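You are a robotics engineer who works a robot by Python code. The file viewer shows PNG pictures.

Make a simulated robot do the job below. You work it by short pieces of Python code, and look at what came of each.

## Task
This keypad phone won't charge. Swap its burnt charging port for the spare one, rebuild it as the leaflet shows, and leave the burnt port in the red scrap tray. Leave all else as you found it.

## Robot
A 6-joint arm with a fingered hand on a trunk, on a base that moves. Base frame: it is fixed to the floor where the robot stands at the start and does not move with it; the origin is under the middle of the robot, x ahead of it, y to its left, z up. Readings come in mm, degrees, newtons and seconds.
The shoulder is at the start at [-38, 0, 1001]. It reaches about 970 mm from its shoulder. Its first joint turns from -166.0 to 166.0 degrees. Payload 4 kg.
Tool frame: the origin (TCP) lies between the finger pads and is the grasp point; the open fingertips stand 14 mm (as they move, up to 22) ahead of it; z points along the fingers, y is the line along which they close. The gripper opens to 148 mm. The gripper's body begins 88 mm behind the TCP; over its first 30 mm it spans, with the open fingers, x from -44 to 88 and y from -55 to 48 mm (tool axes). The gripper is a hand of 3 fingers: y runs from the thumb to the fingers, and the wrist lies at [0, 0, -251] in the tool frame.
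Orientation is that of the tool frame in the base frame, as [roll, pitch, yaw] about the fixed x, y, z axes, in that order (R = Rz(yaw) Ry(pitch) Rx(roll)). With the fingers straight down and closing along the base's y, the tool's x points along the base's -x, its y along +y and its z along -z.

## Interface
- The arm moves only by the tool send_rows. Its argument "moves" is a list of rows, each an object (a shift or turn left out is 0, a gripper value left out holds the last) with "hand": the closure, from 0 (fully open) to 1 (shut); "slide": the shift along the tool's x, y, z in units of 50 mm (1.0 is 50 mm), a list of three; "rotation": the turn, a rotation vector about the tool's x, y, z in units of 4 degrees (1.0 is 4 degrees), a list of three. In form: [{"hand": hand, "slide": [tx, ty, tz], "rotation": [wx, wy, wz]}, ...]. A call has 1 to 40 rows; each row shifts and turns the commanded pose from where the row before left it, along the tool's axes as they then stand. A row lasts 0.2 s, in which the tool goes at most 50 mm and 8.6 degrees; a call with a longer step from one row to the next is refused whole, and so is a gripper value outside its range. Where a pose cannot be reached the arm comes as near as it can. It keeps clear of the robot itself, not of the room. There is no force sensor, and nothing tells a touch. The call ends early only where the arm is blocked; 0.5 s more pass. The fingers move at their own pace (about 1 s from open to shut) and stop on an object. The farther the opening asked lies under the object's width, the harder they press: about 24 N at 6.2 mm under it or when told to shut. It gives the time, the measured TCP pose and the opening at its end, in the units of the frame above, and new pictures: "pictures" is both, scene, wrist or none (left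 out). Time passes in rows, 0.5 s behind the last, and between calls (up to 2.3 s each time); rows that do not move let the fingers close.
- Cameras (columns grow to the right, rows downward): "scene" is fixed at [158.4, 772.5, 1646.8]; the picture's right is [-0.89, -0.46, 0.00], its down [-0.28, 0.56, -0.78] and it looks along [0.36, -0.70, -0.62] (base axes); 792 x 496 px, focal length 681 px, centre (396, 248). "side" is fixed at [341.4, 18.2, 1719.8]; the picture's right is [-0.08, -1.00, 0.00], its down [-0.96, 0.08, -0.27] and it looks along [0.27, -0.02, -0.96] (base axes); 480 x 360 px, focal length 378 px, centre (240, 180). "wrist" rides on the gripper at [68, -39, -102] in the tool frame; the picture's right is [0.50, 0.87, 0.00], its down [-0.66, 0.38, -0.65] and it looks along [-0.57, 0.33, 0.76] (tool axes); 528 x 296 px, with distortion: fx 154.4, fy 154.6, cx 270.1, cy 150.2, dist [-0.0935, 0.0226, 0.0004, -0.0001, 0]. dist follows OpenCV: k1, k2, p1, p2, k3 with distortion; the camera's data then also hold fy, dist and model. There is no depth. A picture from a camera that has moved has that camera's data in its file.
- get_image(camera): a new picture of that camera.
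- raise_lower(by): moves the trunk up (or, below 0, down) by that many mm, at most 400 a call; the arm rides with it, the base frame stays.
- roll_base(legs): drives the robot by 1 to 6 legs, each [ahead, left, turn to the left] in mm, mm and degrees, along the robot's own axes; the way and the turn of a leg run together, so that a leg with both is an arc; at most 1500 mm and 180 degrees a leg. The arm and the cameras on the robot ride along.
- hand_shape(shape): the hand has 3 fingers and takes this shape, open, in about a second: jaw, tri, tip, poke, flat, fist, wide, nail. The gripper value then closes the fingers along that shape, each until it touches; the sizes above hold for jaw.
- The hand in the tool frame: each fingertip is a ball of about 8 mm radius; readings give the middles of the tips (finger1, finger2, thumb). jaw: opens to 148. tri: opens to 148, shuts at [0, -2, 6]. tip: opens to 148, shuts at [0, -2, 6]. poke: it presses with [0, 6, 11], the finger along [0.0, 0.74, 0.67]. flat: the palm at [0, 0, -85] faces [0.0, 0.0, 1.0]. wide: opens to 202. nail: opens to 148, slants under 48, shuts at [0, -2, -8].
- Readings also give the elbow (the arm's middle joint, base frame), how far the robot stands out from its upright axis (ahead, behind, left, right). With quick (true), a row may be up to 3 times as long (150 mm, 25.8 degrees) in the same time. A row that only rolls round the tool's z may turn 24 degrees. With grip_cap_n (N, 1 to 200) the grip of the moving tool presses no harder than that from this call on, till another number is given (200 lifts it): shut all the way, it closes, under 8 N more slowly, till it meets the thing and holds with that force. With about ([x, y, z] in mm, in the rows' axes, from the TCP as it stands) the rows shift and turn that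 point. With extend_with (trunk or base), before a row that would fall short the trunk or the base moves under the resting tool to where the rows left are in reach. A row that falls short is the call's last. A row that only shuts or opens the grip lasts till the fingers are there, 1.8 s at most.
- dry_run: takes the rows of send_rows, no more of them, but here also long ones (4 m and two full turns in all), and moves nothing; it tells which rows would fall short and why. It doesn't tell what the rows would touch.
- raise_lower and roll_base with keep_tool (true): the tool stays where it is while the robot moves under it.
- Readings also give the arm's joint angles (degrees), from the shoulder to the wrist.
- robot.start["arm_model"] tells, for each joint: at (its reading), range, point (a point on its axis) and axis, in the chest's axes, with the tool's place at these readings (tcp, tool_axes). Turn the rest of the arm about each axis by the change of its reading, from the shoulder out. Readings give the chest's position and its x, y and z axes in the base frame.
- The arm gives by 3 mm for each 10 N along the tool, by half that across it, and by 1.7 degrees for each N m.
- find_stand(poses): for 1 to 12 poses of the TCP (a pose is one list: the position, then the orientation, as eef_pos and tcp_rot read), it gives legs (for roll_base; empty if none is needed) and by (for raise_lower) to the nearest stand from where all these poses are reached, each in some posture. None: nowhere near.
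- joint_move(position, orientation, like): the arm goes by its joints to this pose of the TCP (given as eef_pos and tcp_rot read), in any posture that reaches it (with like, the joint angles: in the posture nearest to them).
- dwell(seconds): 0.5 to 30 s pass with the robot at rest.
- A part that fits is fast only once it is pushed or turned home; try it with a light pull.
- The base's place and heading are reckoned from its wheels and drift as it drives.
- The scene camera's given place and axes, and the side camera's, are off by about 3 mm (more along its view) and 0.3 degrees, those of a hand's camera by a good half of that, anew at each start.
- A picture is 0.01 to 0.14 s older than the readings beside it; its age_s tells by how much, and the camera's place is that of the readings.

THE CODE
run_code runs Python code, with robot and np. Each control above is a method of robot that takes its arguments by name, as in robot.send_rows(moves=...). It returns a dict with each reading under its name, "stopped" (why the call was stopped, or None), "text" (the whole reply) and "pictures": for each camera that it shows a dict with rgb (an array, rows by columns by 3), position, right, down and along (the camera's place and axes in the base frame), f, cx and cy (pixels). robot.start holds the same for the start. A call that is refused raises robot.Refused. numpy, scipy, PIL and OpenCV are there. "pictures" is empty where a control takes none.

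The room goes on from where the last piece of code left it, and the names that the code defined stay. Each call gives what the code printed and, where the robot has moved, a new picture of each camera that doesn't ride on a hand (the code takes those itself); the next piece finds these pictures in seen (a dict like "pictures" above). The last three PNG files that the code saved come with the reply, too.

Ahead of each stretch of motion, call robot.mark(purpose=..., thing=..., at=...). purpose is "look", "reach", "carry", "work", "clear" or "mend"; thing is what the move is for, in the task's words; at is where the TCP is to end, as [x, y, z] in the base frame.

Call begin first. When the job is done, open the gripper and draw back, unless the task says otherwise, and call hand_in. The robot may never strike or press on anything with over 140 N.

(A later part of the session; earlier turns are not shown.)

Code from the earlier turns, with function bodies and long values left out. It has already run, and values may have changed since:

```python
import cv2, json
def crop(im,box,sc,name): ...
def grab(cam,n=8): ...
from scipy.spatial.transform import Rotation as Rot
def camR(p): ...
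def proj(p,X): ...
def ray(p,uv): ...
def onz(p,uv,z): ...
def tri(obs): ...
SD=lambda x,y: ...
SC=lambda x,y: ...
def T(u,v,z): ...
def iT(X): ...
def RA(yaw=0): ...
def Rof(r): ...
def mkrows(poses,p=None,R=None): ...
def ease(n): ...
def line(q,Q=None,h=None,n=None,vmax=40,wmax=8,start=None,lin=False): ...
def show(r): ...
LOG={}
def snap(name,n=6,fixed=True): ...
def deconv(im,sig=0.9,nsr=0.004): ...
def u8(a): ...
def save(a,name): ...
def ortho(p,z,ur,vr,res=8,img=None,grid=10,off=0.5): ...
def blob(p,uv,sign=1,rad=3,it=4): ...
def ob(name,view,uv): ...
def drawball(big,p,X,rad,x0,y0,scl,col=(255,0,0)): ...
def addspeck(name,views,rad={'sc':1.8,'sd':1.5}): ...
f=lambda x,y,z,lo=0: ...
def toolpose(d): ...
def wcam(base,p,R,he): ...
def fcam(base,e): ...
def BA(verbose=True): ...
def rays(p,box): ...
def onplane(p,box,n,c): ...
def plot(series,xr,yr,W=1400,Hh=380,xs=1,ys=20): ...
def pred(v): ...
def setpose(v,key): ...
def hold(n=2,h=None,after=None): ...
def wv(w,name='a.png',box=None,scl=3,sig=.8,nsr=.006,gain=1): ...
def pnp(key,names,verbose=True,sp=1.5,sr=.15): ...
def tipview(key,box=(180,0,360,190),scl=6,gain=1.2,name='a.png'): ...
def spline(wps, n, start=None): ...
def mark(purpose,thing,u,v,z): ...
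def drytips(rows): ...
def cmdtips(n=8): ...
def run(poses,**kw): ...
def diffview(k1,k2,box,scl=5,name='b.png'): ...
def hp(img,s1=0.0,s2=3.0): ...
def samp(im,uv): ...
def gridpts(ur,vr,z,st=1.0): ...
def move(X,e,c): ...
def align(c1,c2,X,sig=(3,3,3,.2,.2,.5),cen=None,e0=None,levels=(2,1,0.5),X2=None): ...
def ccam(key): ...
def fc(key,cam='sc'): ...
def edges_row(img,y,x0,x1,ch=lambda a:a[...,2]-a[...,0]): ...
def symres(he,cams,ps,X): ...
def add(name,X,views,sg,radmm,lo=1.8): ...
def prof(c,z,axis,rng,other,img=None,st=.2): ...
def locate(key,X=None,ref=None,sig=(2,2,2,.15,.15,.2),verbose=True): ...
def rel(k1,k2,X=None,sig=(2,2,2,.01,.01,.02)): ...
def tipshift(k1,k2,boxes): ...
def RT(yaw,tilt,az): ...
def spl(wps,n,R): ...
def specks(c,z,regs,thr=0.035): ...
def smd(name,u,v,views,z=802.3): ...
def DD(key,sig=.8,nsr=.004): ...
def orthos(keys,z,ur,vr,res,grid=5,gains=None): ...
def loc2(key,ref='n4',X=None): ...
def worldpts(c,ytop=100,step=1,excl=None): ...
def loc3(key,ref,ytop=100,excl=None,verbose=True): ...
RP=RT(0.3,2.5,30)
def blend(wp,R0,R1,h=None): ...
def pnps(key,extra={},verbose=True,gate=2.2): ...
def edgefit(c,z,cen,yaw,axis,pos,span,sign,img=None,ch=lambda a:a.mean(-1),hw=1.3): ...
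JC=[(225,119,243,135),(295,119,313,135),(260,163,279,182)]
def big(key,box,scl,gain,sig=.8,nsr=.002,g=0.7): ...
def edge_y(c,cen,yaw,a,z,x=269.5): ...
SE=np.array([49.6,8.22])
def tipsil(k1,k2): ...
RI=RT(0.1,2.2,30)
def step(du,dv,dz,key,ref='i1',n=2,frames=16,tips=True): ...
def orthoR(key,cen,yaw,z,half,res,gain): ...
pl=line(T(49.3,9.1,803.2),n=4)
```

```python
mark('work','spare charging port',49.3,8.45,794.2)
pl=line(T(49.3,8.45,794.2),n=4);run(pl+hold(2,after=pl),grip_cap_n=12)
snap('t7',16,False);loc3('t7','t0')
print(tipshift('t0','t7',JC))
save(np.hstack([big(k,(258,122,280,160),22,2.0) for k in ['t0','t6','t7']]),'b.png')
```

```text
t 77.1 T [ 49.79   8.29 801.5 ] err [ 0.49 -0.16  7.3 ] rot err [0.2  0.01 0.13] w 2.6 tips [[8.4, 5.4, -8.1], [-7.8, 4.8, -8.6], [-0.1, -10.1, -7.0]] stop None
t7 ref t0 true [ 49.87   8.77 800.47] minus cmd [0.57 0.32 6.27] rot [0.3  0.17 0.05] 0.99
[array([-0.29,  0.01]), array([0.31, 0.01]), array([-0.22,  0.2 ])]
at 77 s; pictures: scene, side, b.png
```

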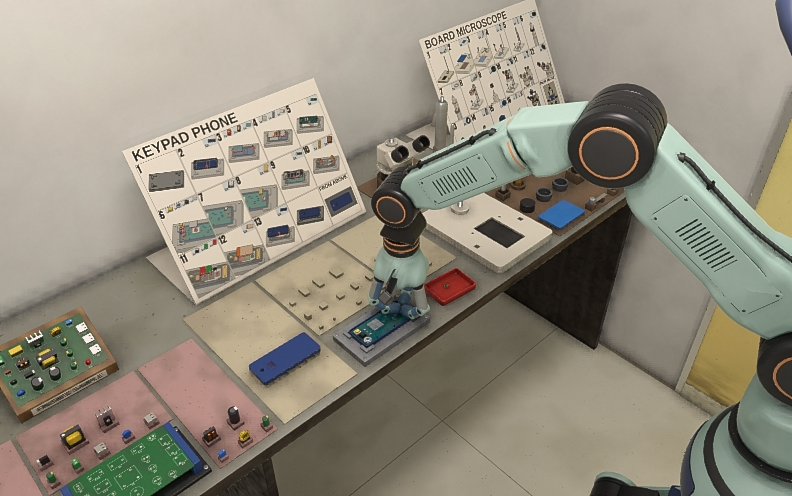

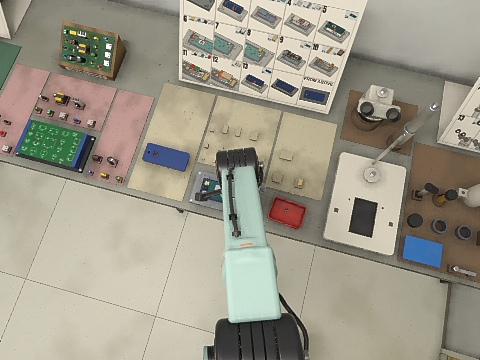

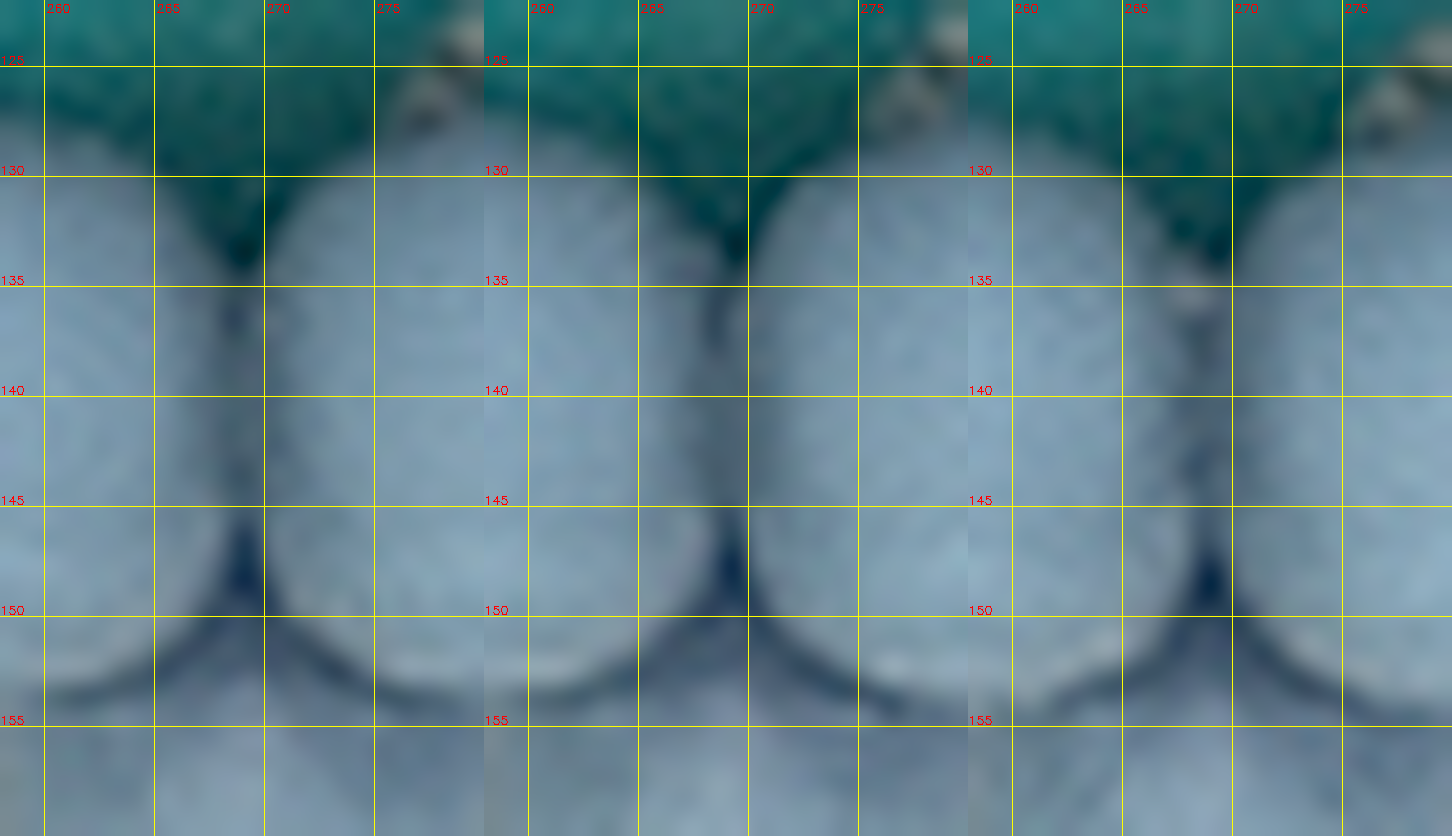

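```python
mark('work','spare charging port',49.3,8.45,803)
pl=line(T(49.3,8.45,800.8),n=3);run(pl+hold(1,after=pl),grip_cap_n=1)
snap('t8',16,False);loc3('t8','t0');print(tipshift('t0','t8',JC))
step(0,0,1.6,'t9',ref='t0')
save(np.hstack([big(k,(258,122,280,160),22,2.0) for k in ['t7','t8','t9']]),'b.png')
```

```text
t 78.2 T [ 50.68   9.36 801.8 ] err [1.38 0.91 1.  ] rot err [0.1  0.01 0.12] w 2.2 tips [[8.4, 5.4, -8.1], [-7.8, 4.8, -8.6], [-0.1, -10.1, -7.0]] stop None
t8 ref t0 true [ 49.83   8.65 801.06] minus cmd [0.53 0.2  0.26] rot [0.05 0.19 0.06] 0.995
[array([-0.11, -0.03]), array([0.23, 0.2 ]), array([-0.14,  0.1 ])]
t 79.0 T [ 50.49   9.6  802.3 ] err [ 1.19  1.15 -0.1 ] rot err [0.   0.01 0.12] w 1.8 tips [[8.0, 3.6, -7.5], [-7.8, 4.8, -8.6], [-0.1, -10.1, -7.0]] stop None
t9 ref t0 true [ 49.66   9.03 801.45] minus cmd [ 0.36  0.58 -0.95] rot [-0.01  0.19  0.04] 0.995
   cmd [ 49.3    8.45 802.4 ] tips [array([-0.33, -0.21]), array([-0.05,  0.15]), array([-0.15,  0.07])]
at 79 s; pictures: scene, side, b.png
```

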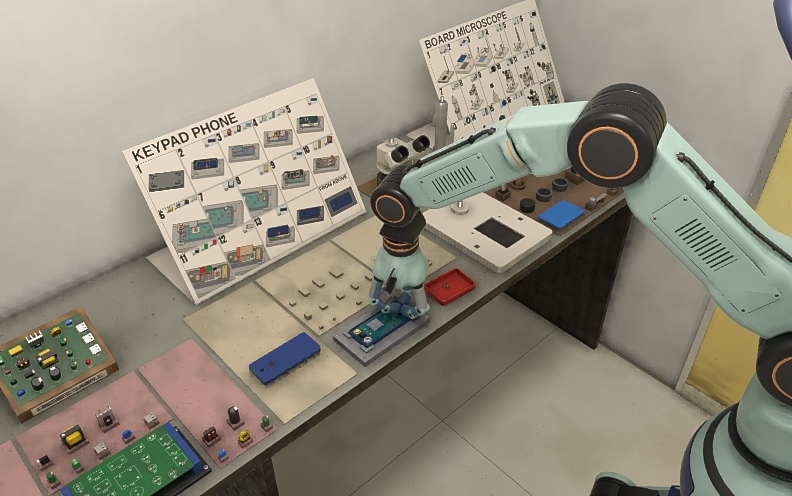

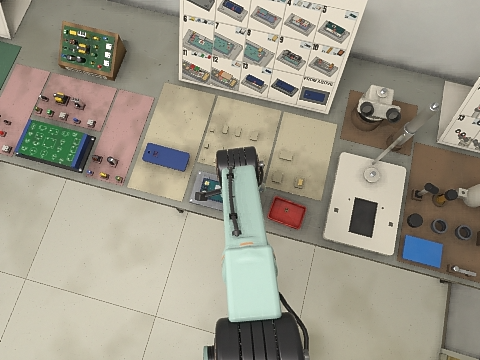

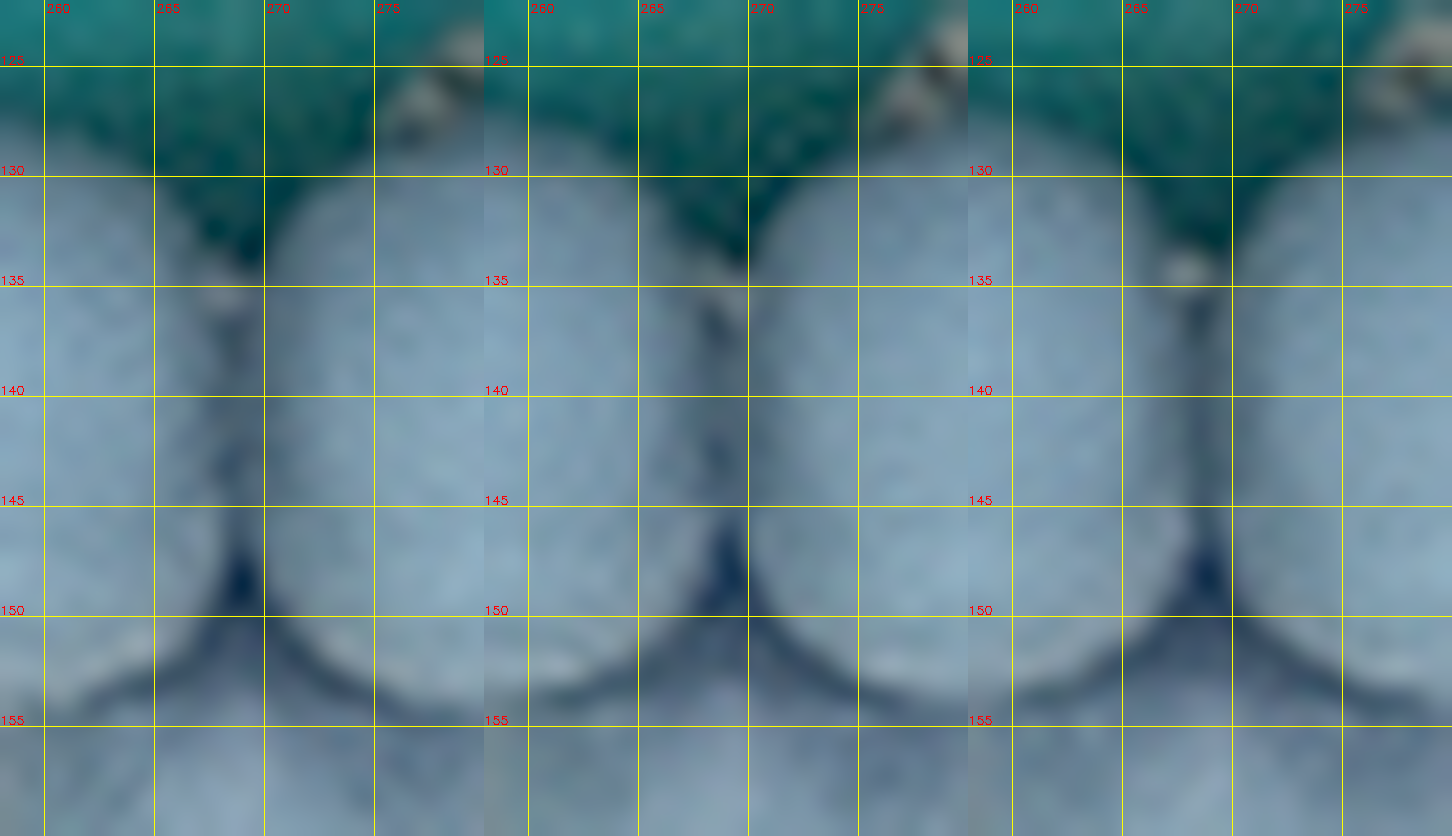

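```python
mark('work','spare charging port',49.3,8.45,803.6)
step(0,0,1.2,'t10',ref='t0')
save(np.hstack([big(k,(258,122,280,160),22,2.0) for k in ['t9','t10','t2']]),'b.png')
```

```text
t 80.1 T [ 49.74   9.34 804.6 ] err [0.44 0.89 1.  ] rot err [0.   0.01 0.12] w 1.7 tips [[8.0, 3.6, -7.5], [-7.8, 4.8, -8.6], [0.1, -10.4, -6.9]] stop None
t10 ref t0 true [ 49.62   8.92 803.75] minus cmd [0.32 0.47 0.15] rot [-0.    0.17  0.06] 0.989
   cmd [ 49.3    8.45 803.6 ] tips [array([-0.18, -0.19]), array([-0.09,  0.21]), array([-0.17, -0.04])]
at 80 s; pictures: scene, side, b.png
```

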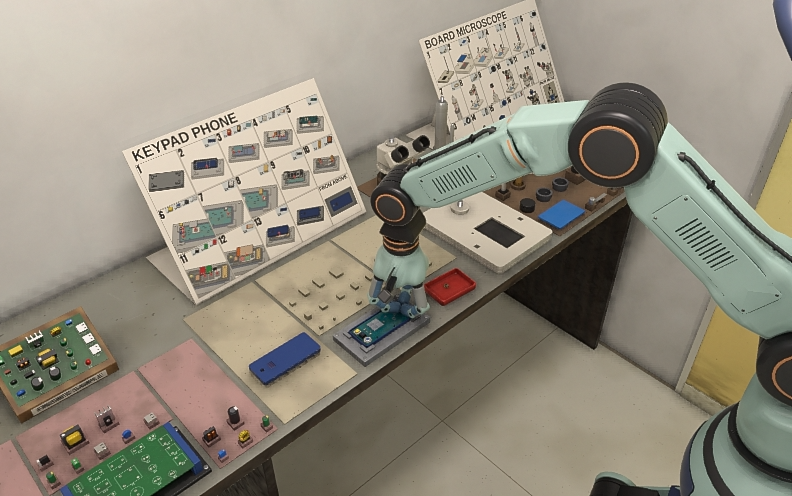

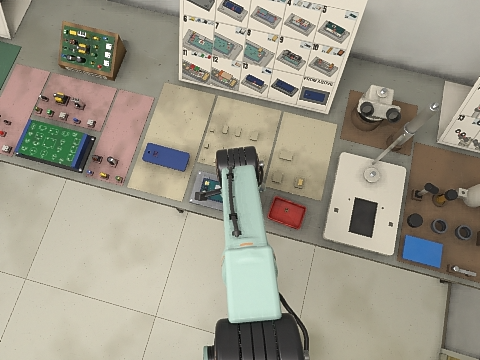

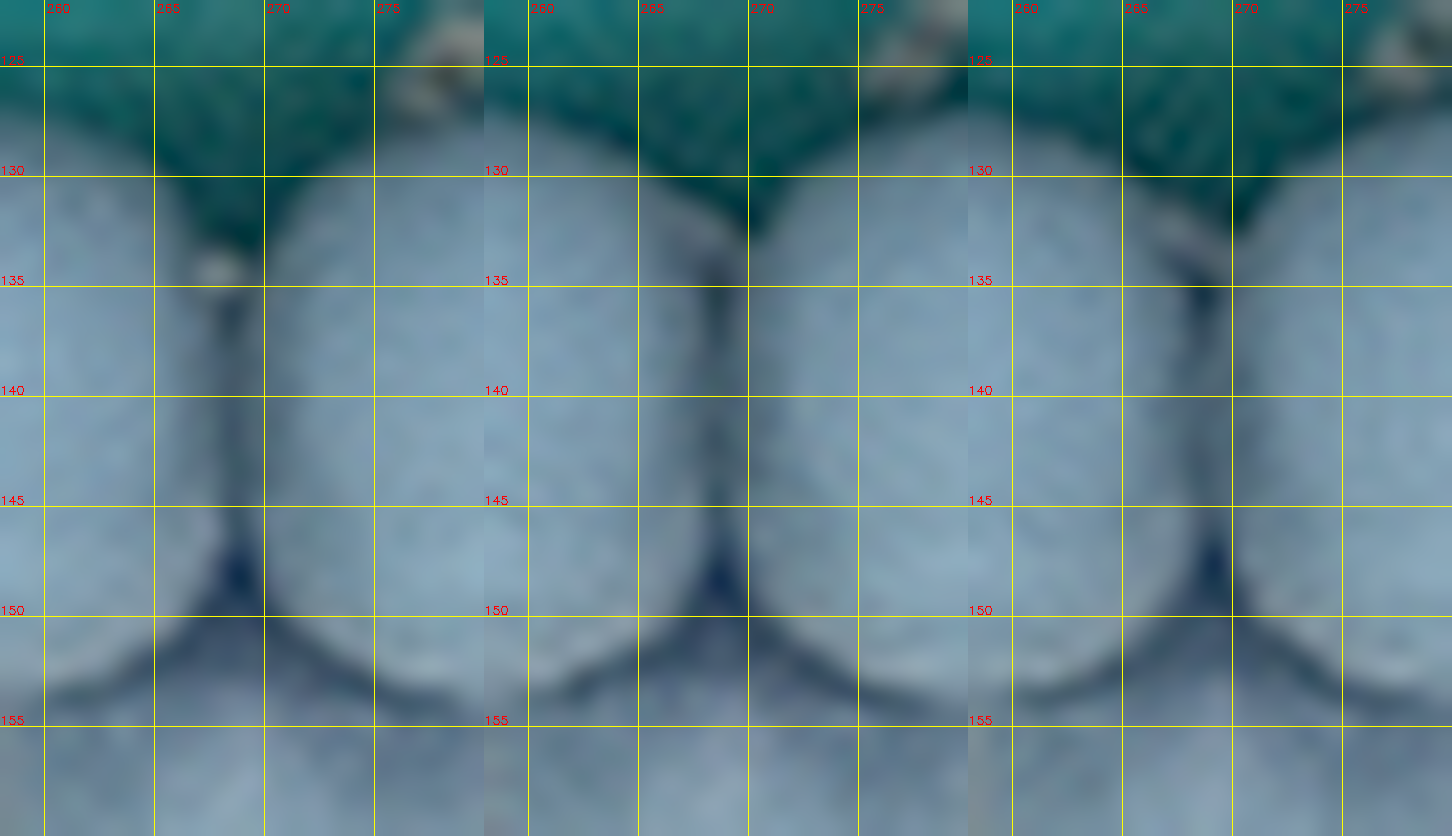

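```python
mark('work','spare charging port',49.3,8.0,811)
pl=line(T(49.3,8.0,811),n=3);run(pl+hold(1,after=pl),grip_cap_n=3)
snap('t11',16,False);loc3('t11','t0')
print(tipshift('t0','t11',JC))
save(np.hstack([big(k,(255,112,285,160),16,2.0) for k in ['t10','t11','t3']]),'b.png')
```

```text
t 81.0 T [ 48.34   7.89 810.7 ] err [-0.96 -0.11 -0.3 ] rot err [0.   0.01 0.12] w 2.4 tips [[8.0, 3.6, -7.5], [-7.8, 4.8, -8.6], [0.0, -10.0, -8.7]] stop None
t11 ref t0 true [ 49.17   8.25 810.43] minus cmd [-0.13  0.25 -0.57] rot [-0.09  0.12  0.05] 0.971
[array([-0.33, -0.11]), array([-0.07,  0.24]), array([-0.17, -0.09])]
at 81 s; pictures: scene, side, b.png
```

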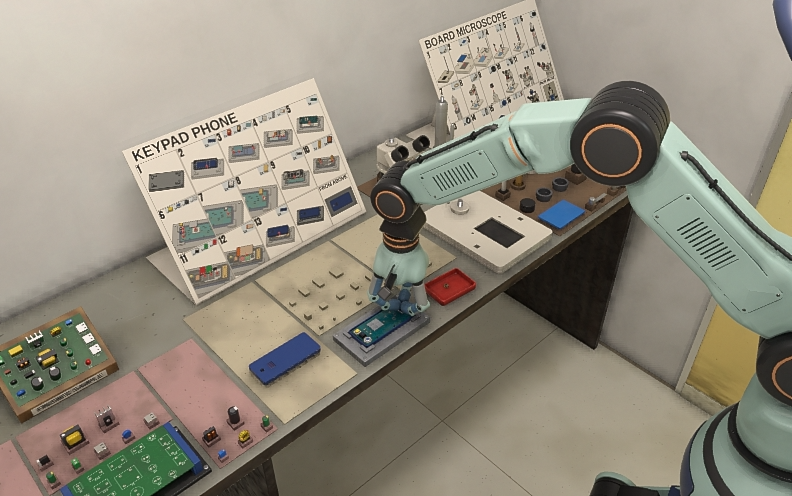

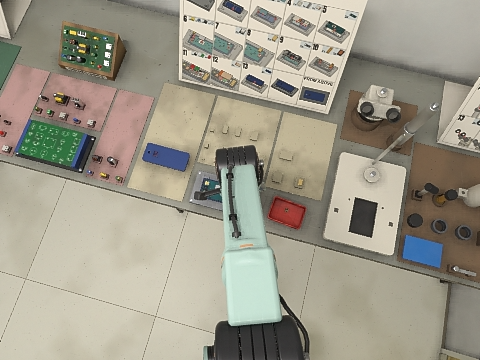

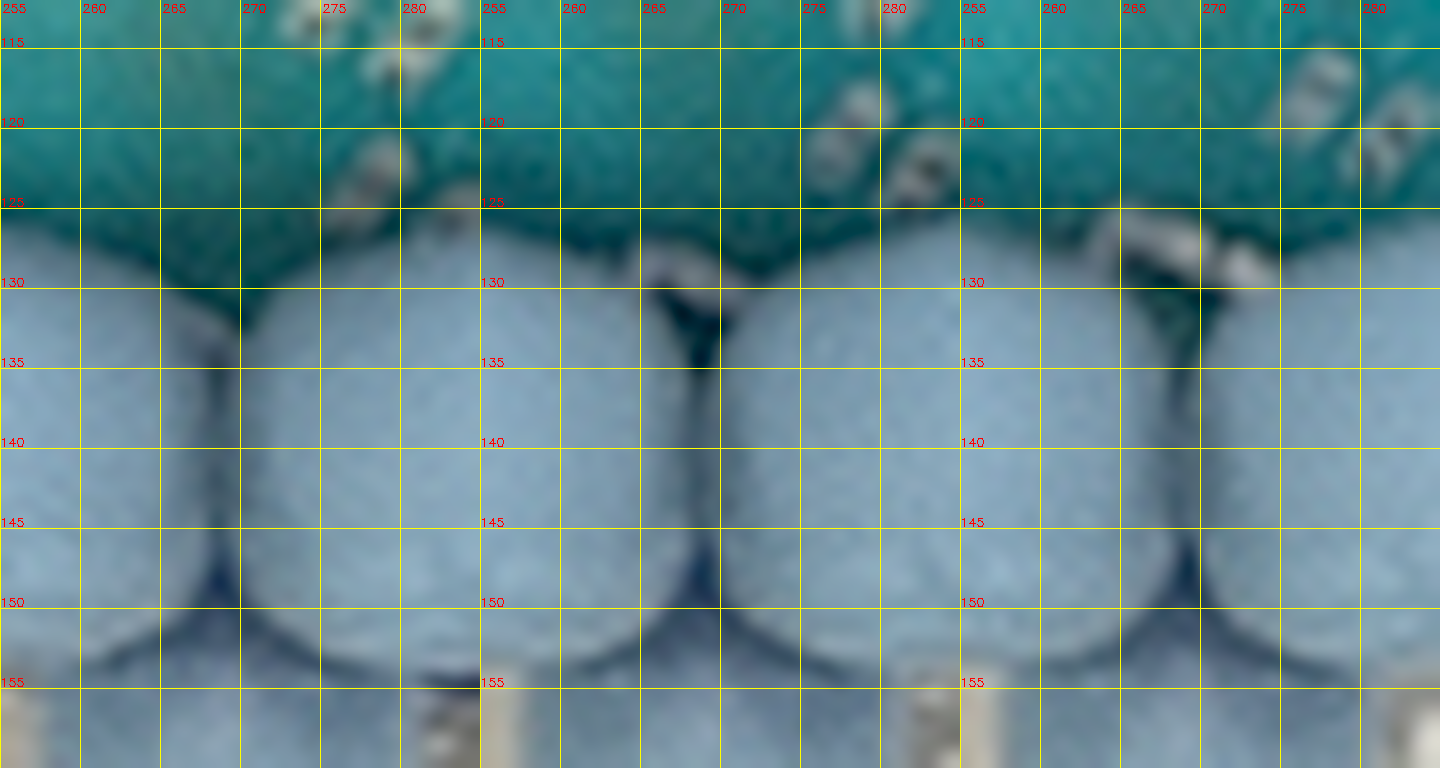

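```python
mark('mend','spare charging port',49.45,8.1,801)
pl=line(T(49.45,8.05,803.0),n=3);run(pl+hold(1,after=pl),grip_cap_n=4)
snap('t12',16,False);loc3('t12','t0')
print(tipshift('t0','t12',JC))
print(Rot.from_matrix(RP@RI.T).as_rotvec(degrees=True))
save(np.hstack([big(k,(258,122,280,160),22,2.0) for k in ['t5','t12','t10']]),'b.png')
```

```text
t 82.1 T [ 49.08   7.3  802.7 ] err [-0.37 -0.75 -0.3 ] rot err [0.   0.01 0.12] w 1.7 tips [[8.0, 4.3, -8.1], [-8.1, 5.5, -7.4], [0.0, -10.0, -8.7]] stop None
t12 ref t0 true [ 48.89   8.24 802.92] minus cmd [-0.56  0.19 -0.08] rot [-0.01  0.19  0.04] 0.988
[array([-0.28, -0.08]), array([-0.06,  0.16]), array([-0.03, -0.21])]
[-0.3  -0.05  0.2 ]
at 82 s; pictures: scene, side, b.png
```

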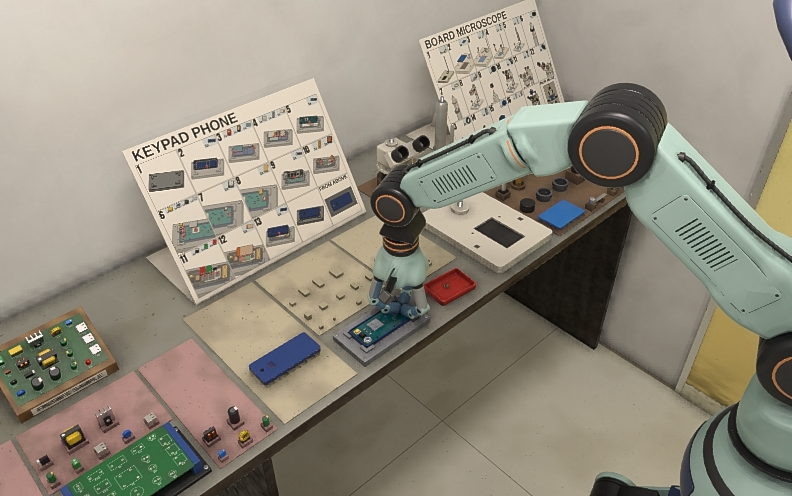

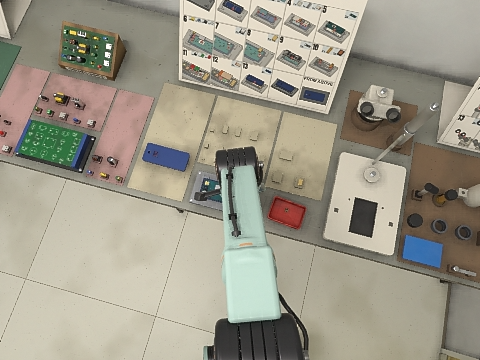

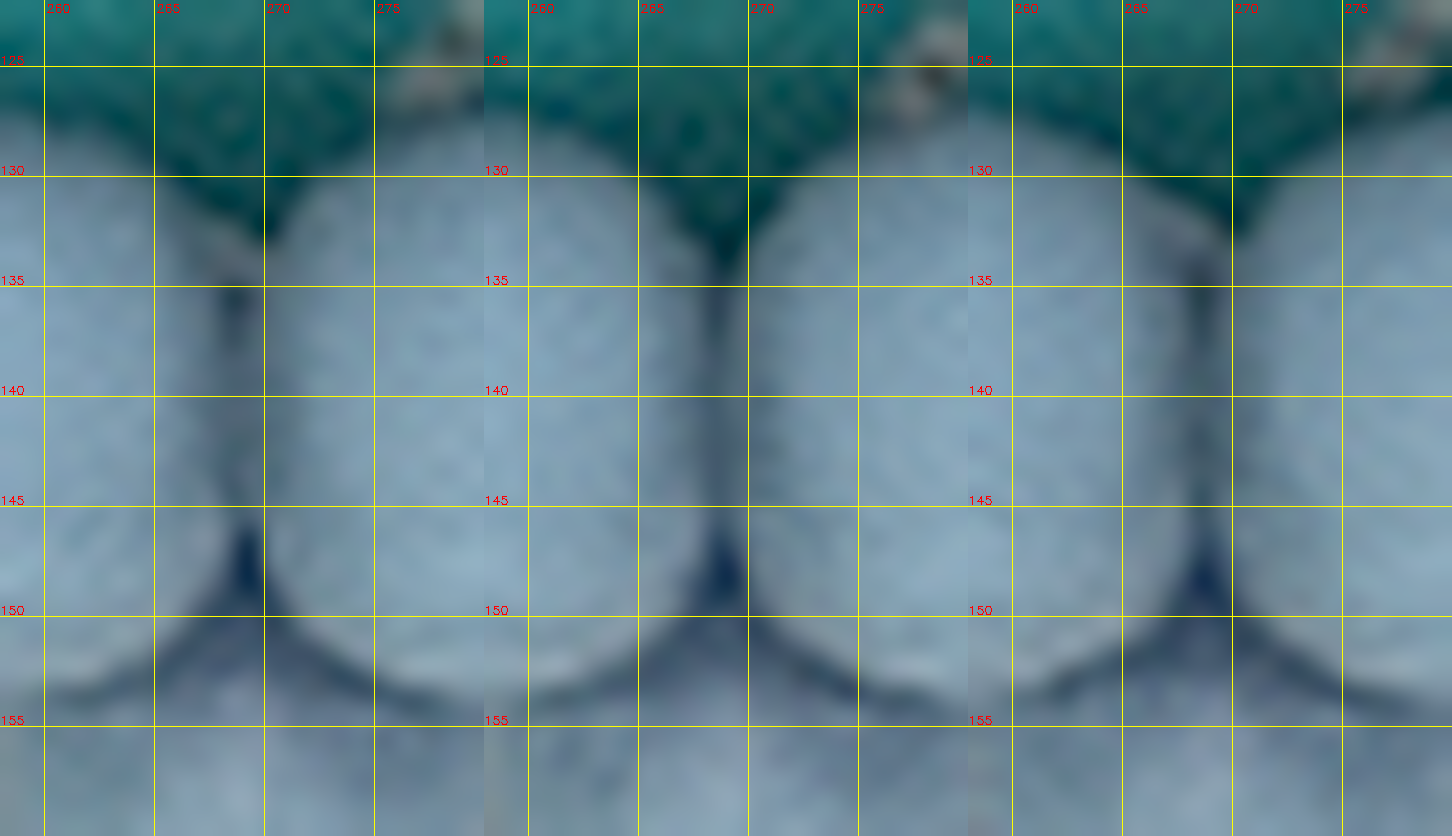

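```python
step(0.85,0.55,-0.1,'t13',ref='t0')
```

```text
t 82.7 T [ 50.33   9.76 803.3 ] err [0.03 1.16 0.4 ] rot err [0.   0.01 0.12] w 1.7 tips [[8.0, 4.3, -8.1], [-8.1, 5.5, -7.4], [0.0, -10.0, -8.7]] stop None
t13 ref t0 true [ 50.63   8.91 802.59] minus cmd [ 0.33  0.31 -0.31] rot [0.02 0.16 0.06] 0.989
   cmd [ 50.3   8.6 802.9] tips [array([-0.29, -0.1 ]), array([-0.04,  0.14]), array([-0.02, -0.25])]
at 83 s; pictures: scene, side
```

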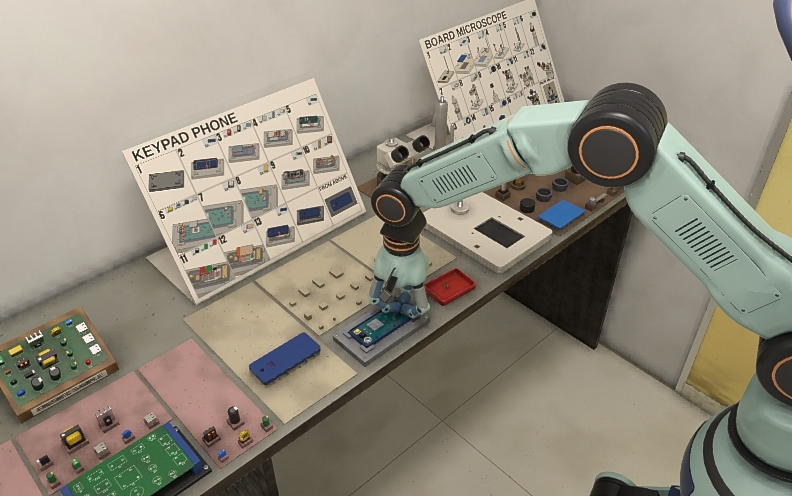

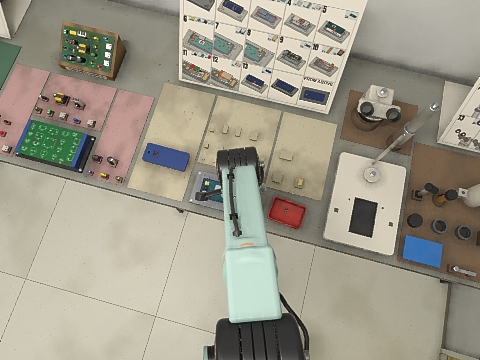

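```python
step(-1.1,0.1,0,'t14',ref='t0')
```

```text
t 83.4 T [ 48.37   9.6  803.  ] err [-0.83  0.9   0.1 ] rot err [0.   0.01 0.12] w 1.7 tips [[8.0, 4.3, -8.1], [-8.1, 5.5, -7.4], [0.0, -10.0, -8.7]] stop None
t14 ref t0 true [ 49.4    8.81 802.59] minus cmd [ 0.2   0.11 -0.31] rot [0.02 0.19 0.05] 0.993
   cmd [ 49.2   8.7 802.9] tips [array([-0.3, -0.1]), array([-0.05,  0.15]), array([-0.02, -0.24])]
at 83 s; pictures: scene, side
```

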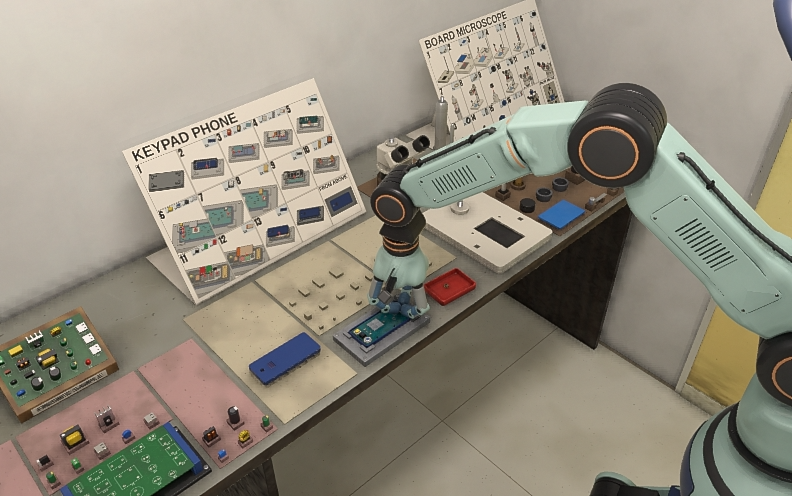

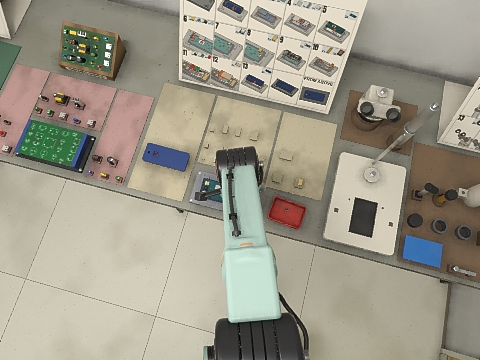

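```python
step(0.45,0.0,-1.9,'t15',ref='t0')
save(np.hstack([big(k,(258,122,280,160),22,2.0) for k in ['t6','t15','t9']]),'b.png')
```

```text
t 84.2 T [ 49.98   8.36 802.  ] err [ 0.33 -0.34  1.  ] rot err [0.1  0.01 0.12] w 1.7 tips [[8.0, 4.3, -8.1], [-8.1, 5.5, -7.4], [0.0, -10.0, -8.7]] stop None
t15 ref t0 true [ 49.84   9.38 801.31] minus cmd [0.19 0.68 0.31] rot [0.06 0.19 0.05] 0.993
   cmd [ 49.65   8.7  801.  ] tips [array([-0.47, -0.18]), array([-0.06,  0.14]), array([-0.24, -0.22])]
at 84 s; pictures: scene, side, b.png
```

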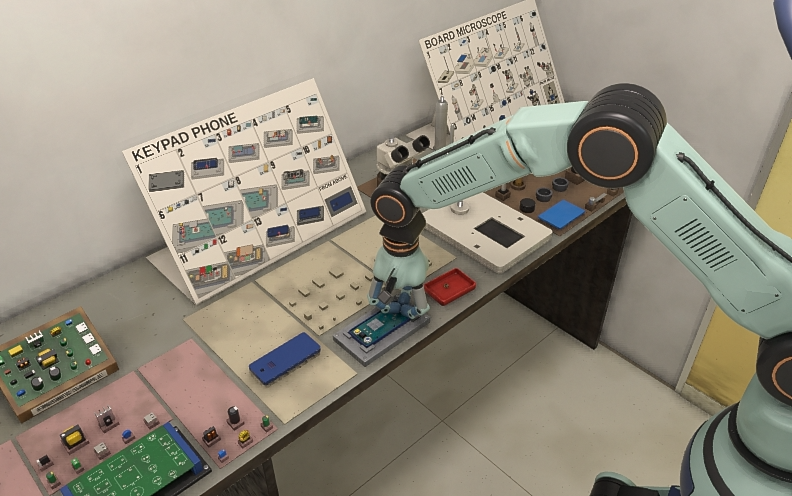

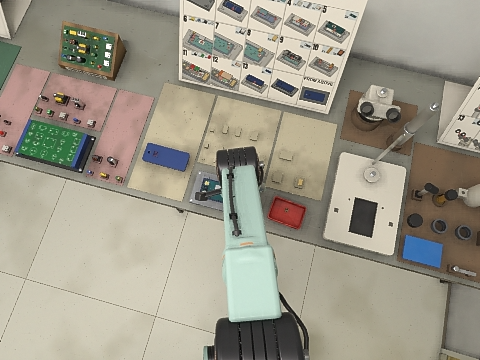

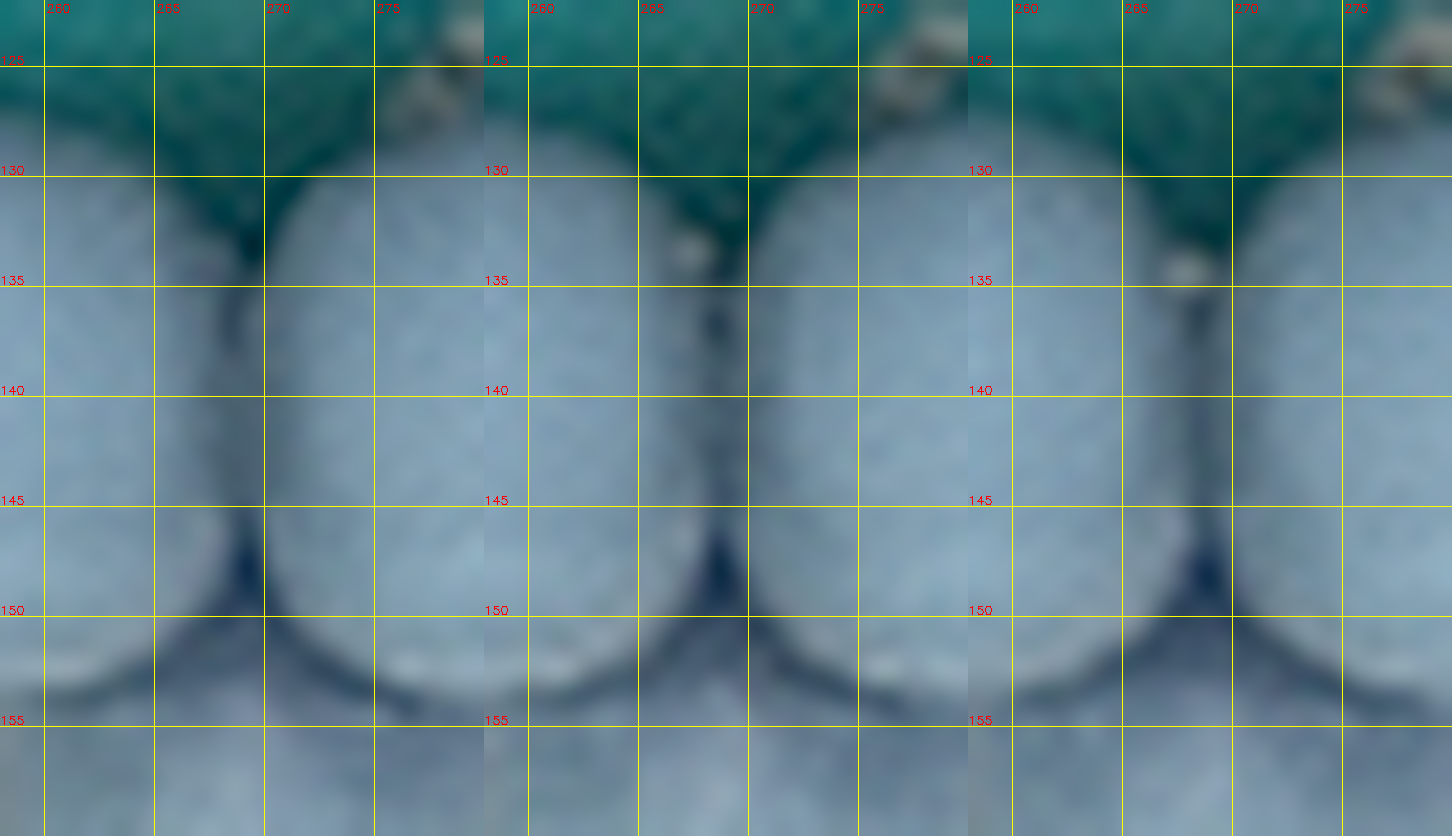

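```python
mark('work','spare charging port',49.55,8.3,792.8)
pl=line(T(49.55,8.3,800.4),n=1); pl+=line(T(49.55,8.3,792.8),n=4,start=(pl[-1][0],pl[-1][1],1))
run(pl+hold(2,after=pl),grip_cap_n=14)
snap('t16',16,False);loc3('t16','t0');print(tipshift('t0','t16',JC))
save(np.hstack([big(k,(258,122,280,160),22,2.0) for k in ['t7','t15','t16']]),'b.png')
```

```text
t 85.7 T [ 49.8    9.47 801.2 ] err [0.25 1.17 8.4 ] rot err [0.5  0.11 0.13] w 3.0 tips [[8.0, 4.7, -8.3], [-7.7, 5.0, -7.9], [0.0, -10.0, -8.7]] stop None
t16 ref t0 true [ 49.85   9.14 800.28] minus cmd [0.3  0.84 7.48] rot [0.36 0.22 0.05] 0.991
[array([-0.2 ,  0.03]), array([0.45, 0.03]), array([0.04, 0.29])]
at 86 s; pictures: scene, side, b.png
```

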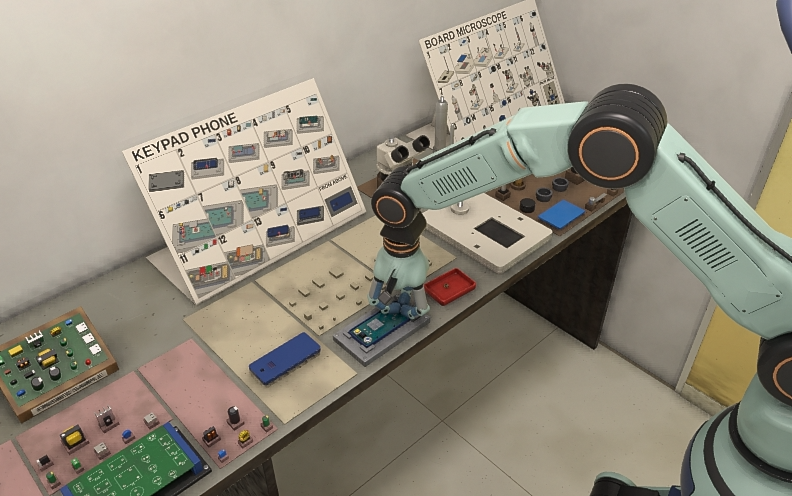

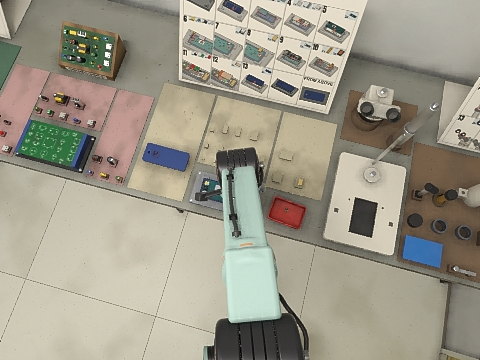

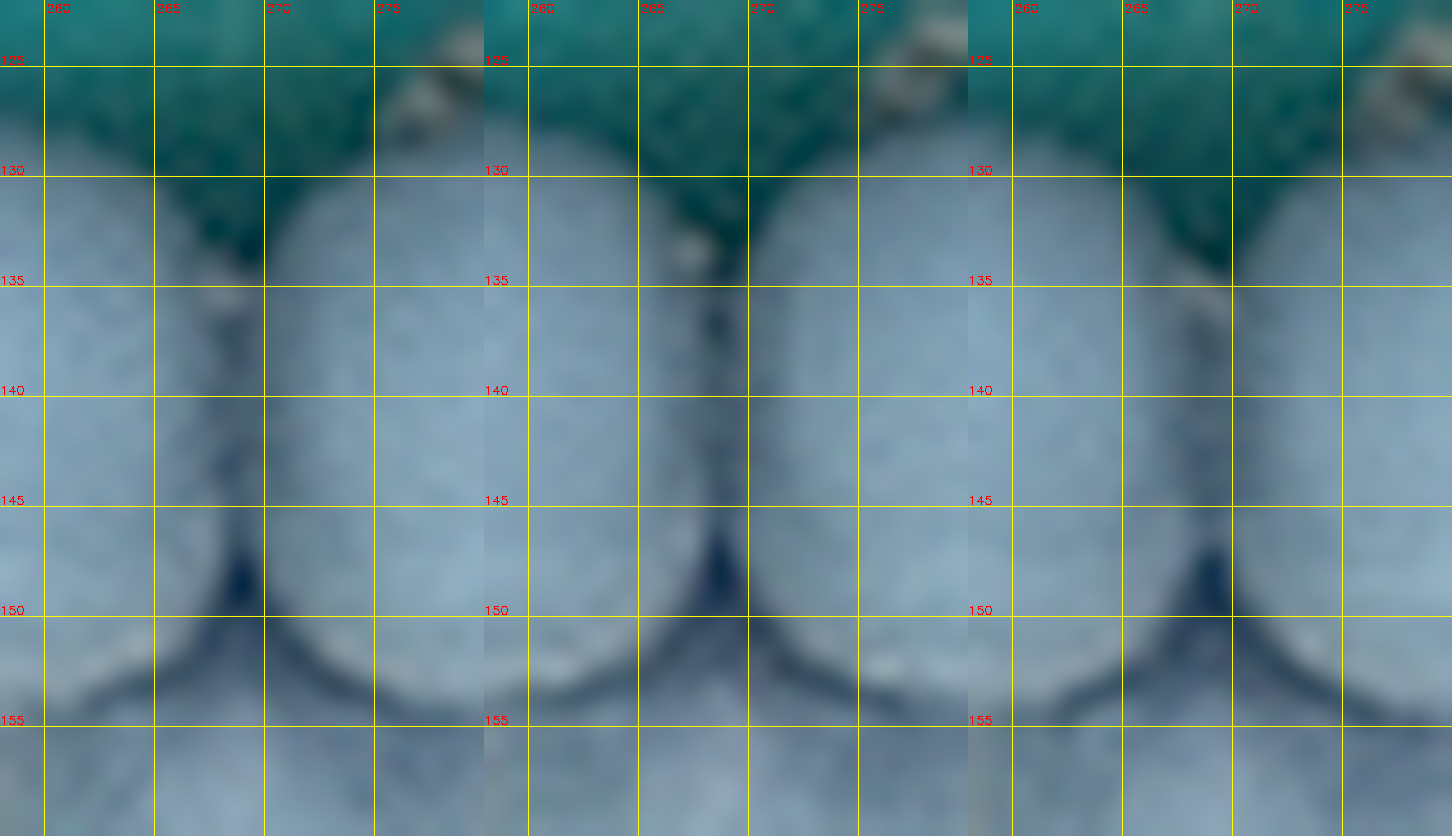

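```python
mark('clear','spare charging port',49.4,8.3,801.3)
pl=line(T(49.55,8.3,800.5),n=3)
pl+=[(T(49.55,8.3,800.7),RI,0.85),(T(49.5,8.3,801.2),RI,0.85)]
run(pl+hold(2,after=pl),grip_cap_n=5)
snap('t17',24,False);loc3('t17','p2')
o=np.hstack([orthoR(k,SE[:2],0,804.3,10,24,1.5) for k in ['p2','i7','t17']])
save(o,'a.png')
save(np.hstack([big(k,(256,128,284,154),18,1.7) for k in ['p2','i7','t17']]),'b.png')
```

```text
t 88.2 T [ 49.96   9.31 801.1 ] err [ 0.46  1.01 -0.1 ] rot err [-0.1   0.01  0.12] w 22.8 tips [[16.4, 9.9, -8.2], [-16.5, 8.5, -7.9], [-0.5, -19.6, -7.7]] stop None
t17 ref p2 true [ 50.03   9.04 800.22] minus cmd [ 0.53  0.74 -0.98] rot [0.02 0.19 0.06] 0.991
at 88 s; pictures: scene, side, a.png, b.png
```

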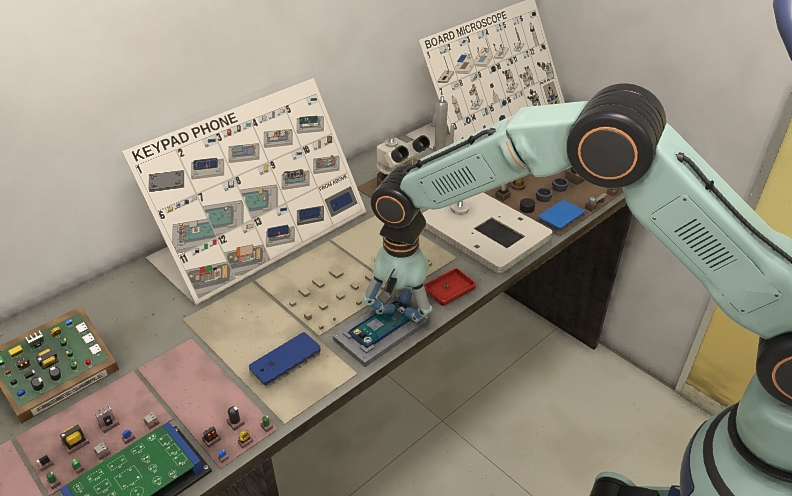

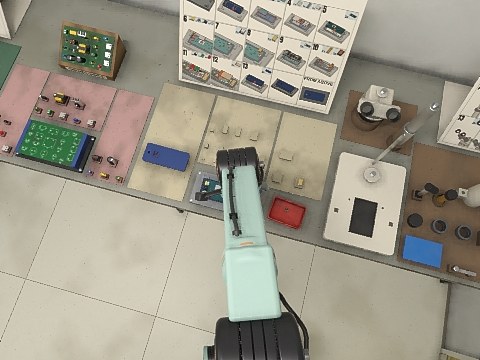

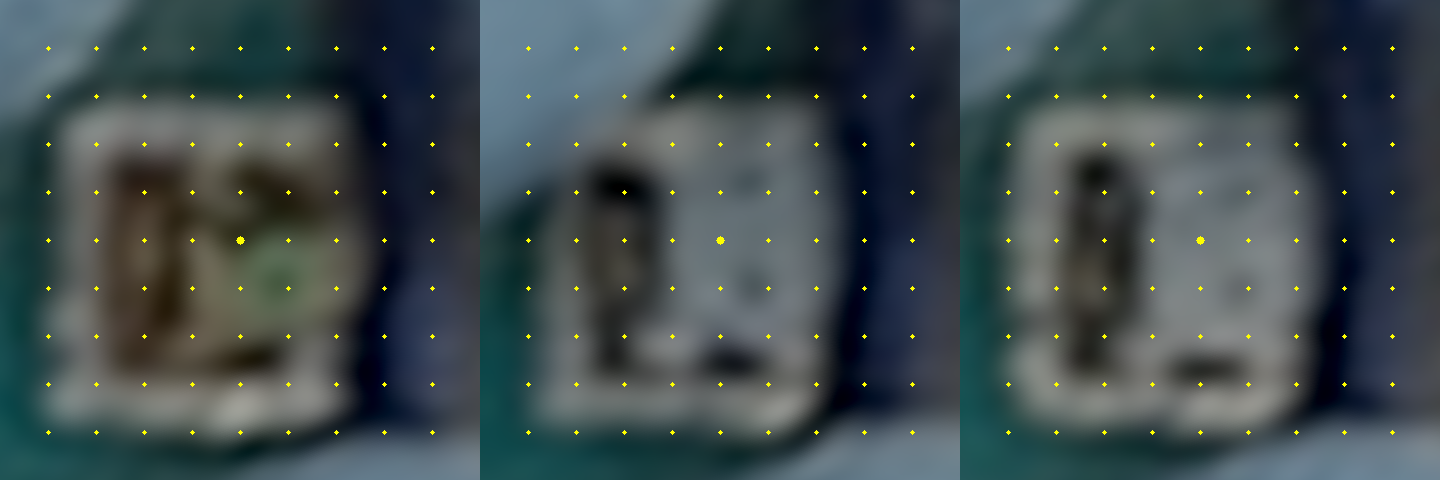

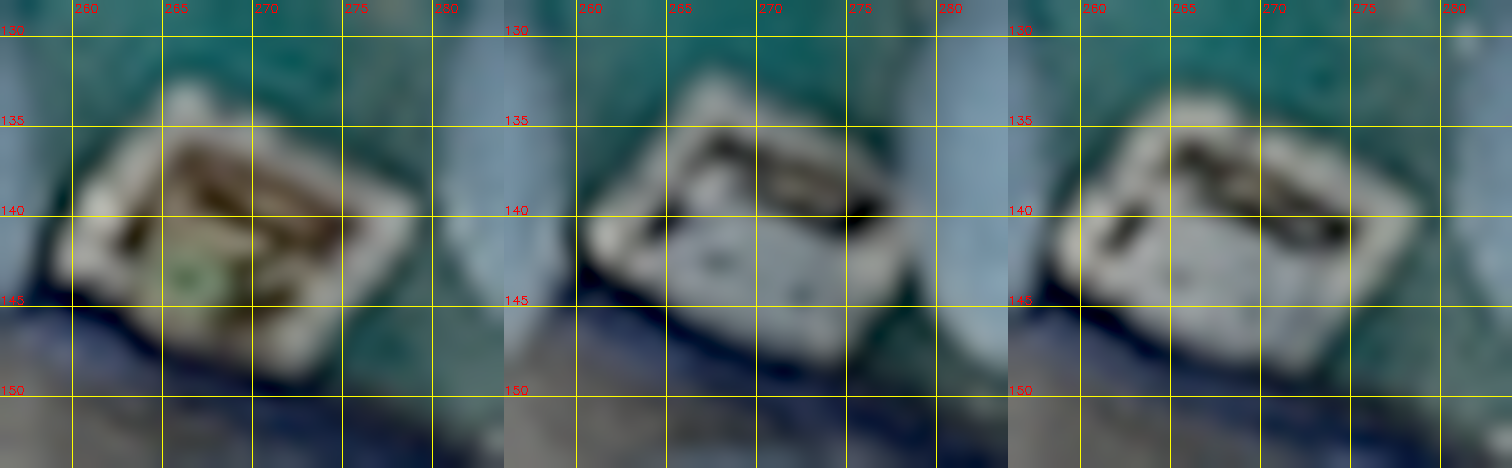

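```python
sc2=grab('scene',24)
d_=deconv(sc2['avg'],.7,.003)
src=np.float32([[123,151],[316,78],[368,217],[196,301]]);W,H=1500,1100
M_=cv2.getPerspectiveTransform(src,np.float32([[0,0],[W,0],[W,H],[0,H]]))
save(cv2.warpPerspective(d_,M_,(W,H),flags=cv2.INTER_LANCZOS4),'a.png')
save(wv(LOG['r2c']['w'],None,scl=3,gain=1.1),'b.png')
save(wv(LOG['s1']['w'],None,scl=3,gain=1.1),'c.png')
```

```text
at 88 s; pictures: a.png, b.png, c.png
```

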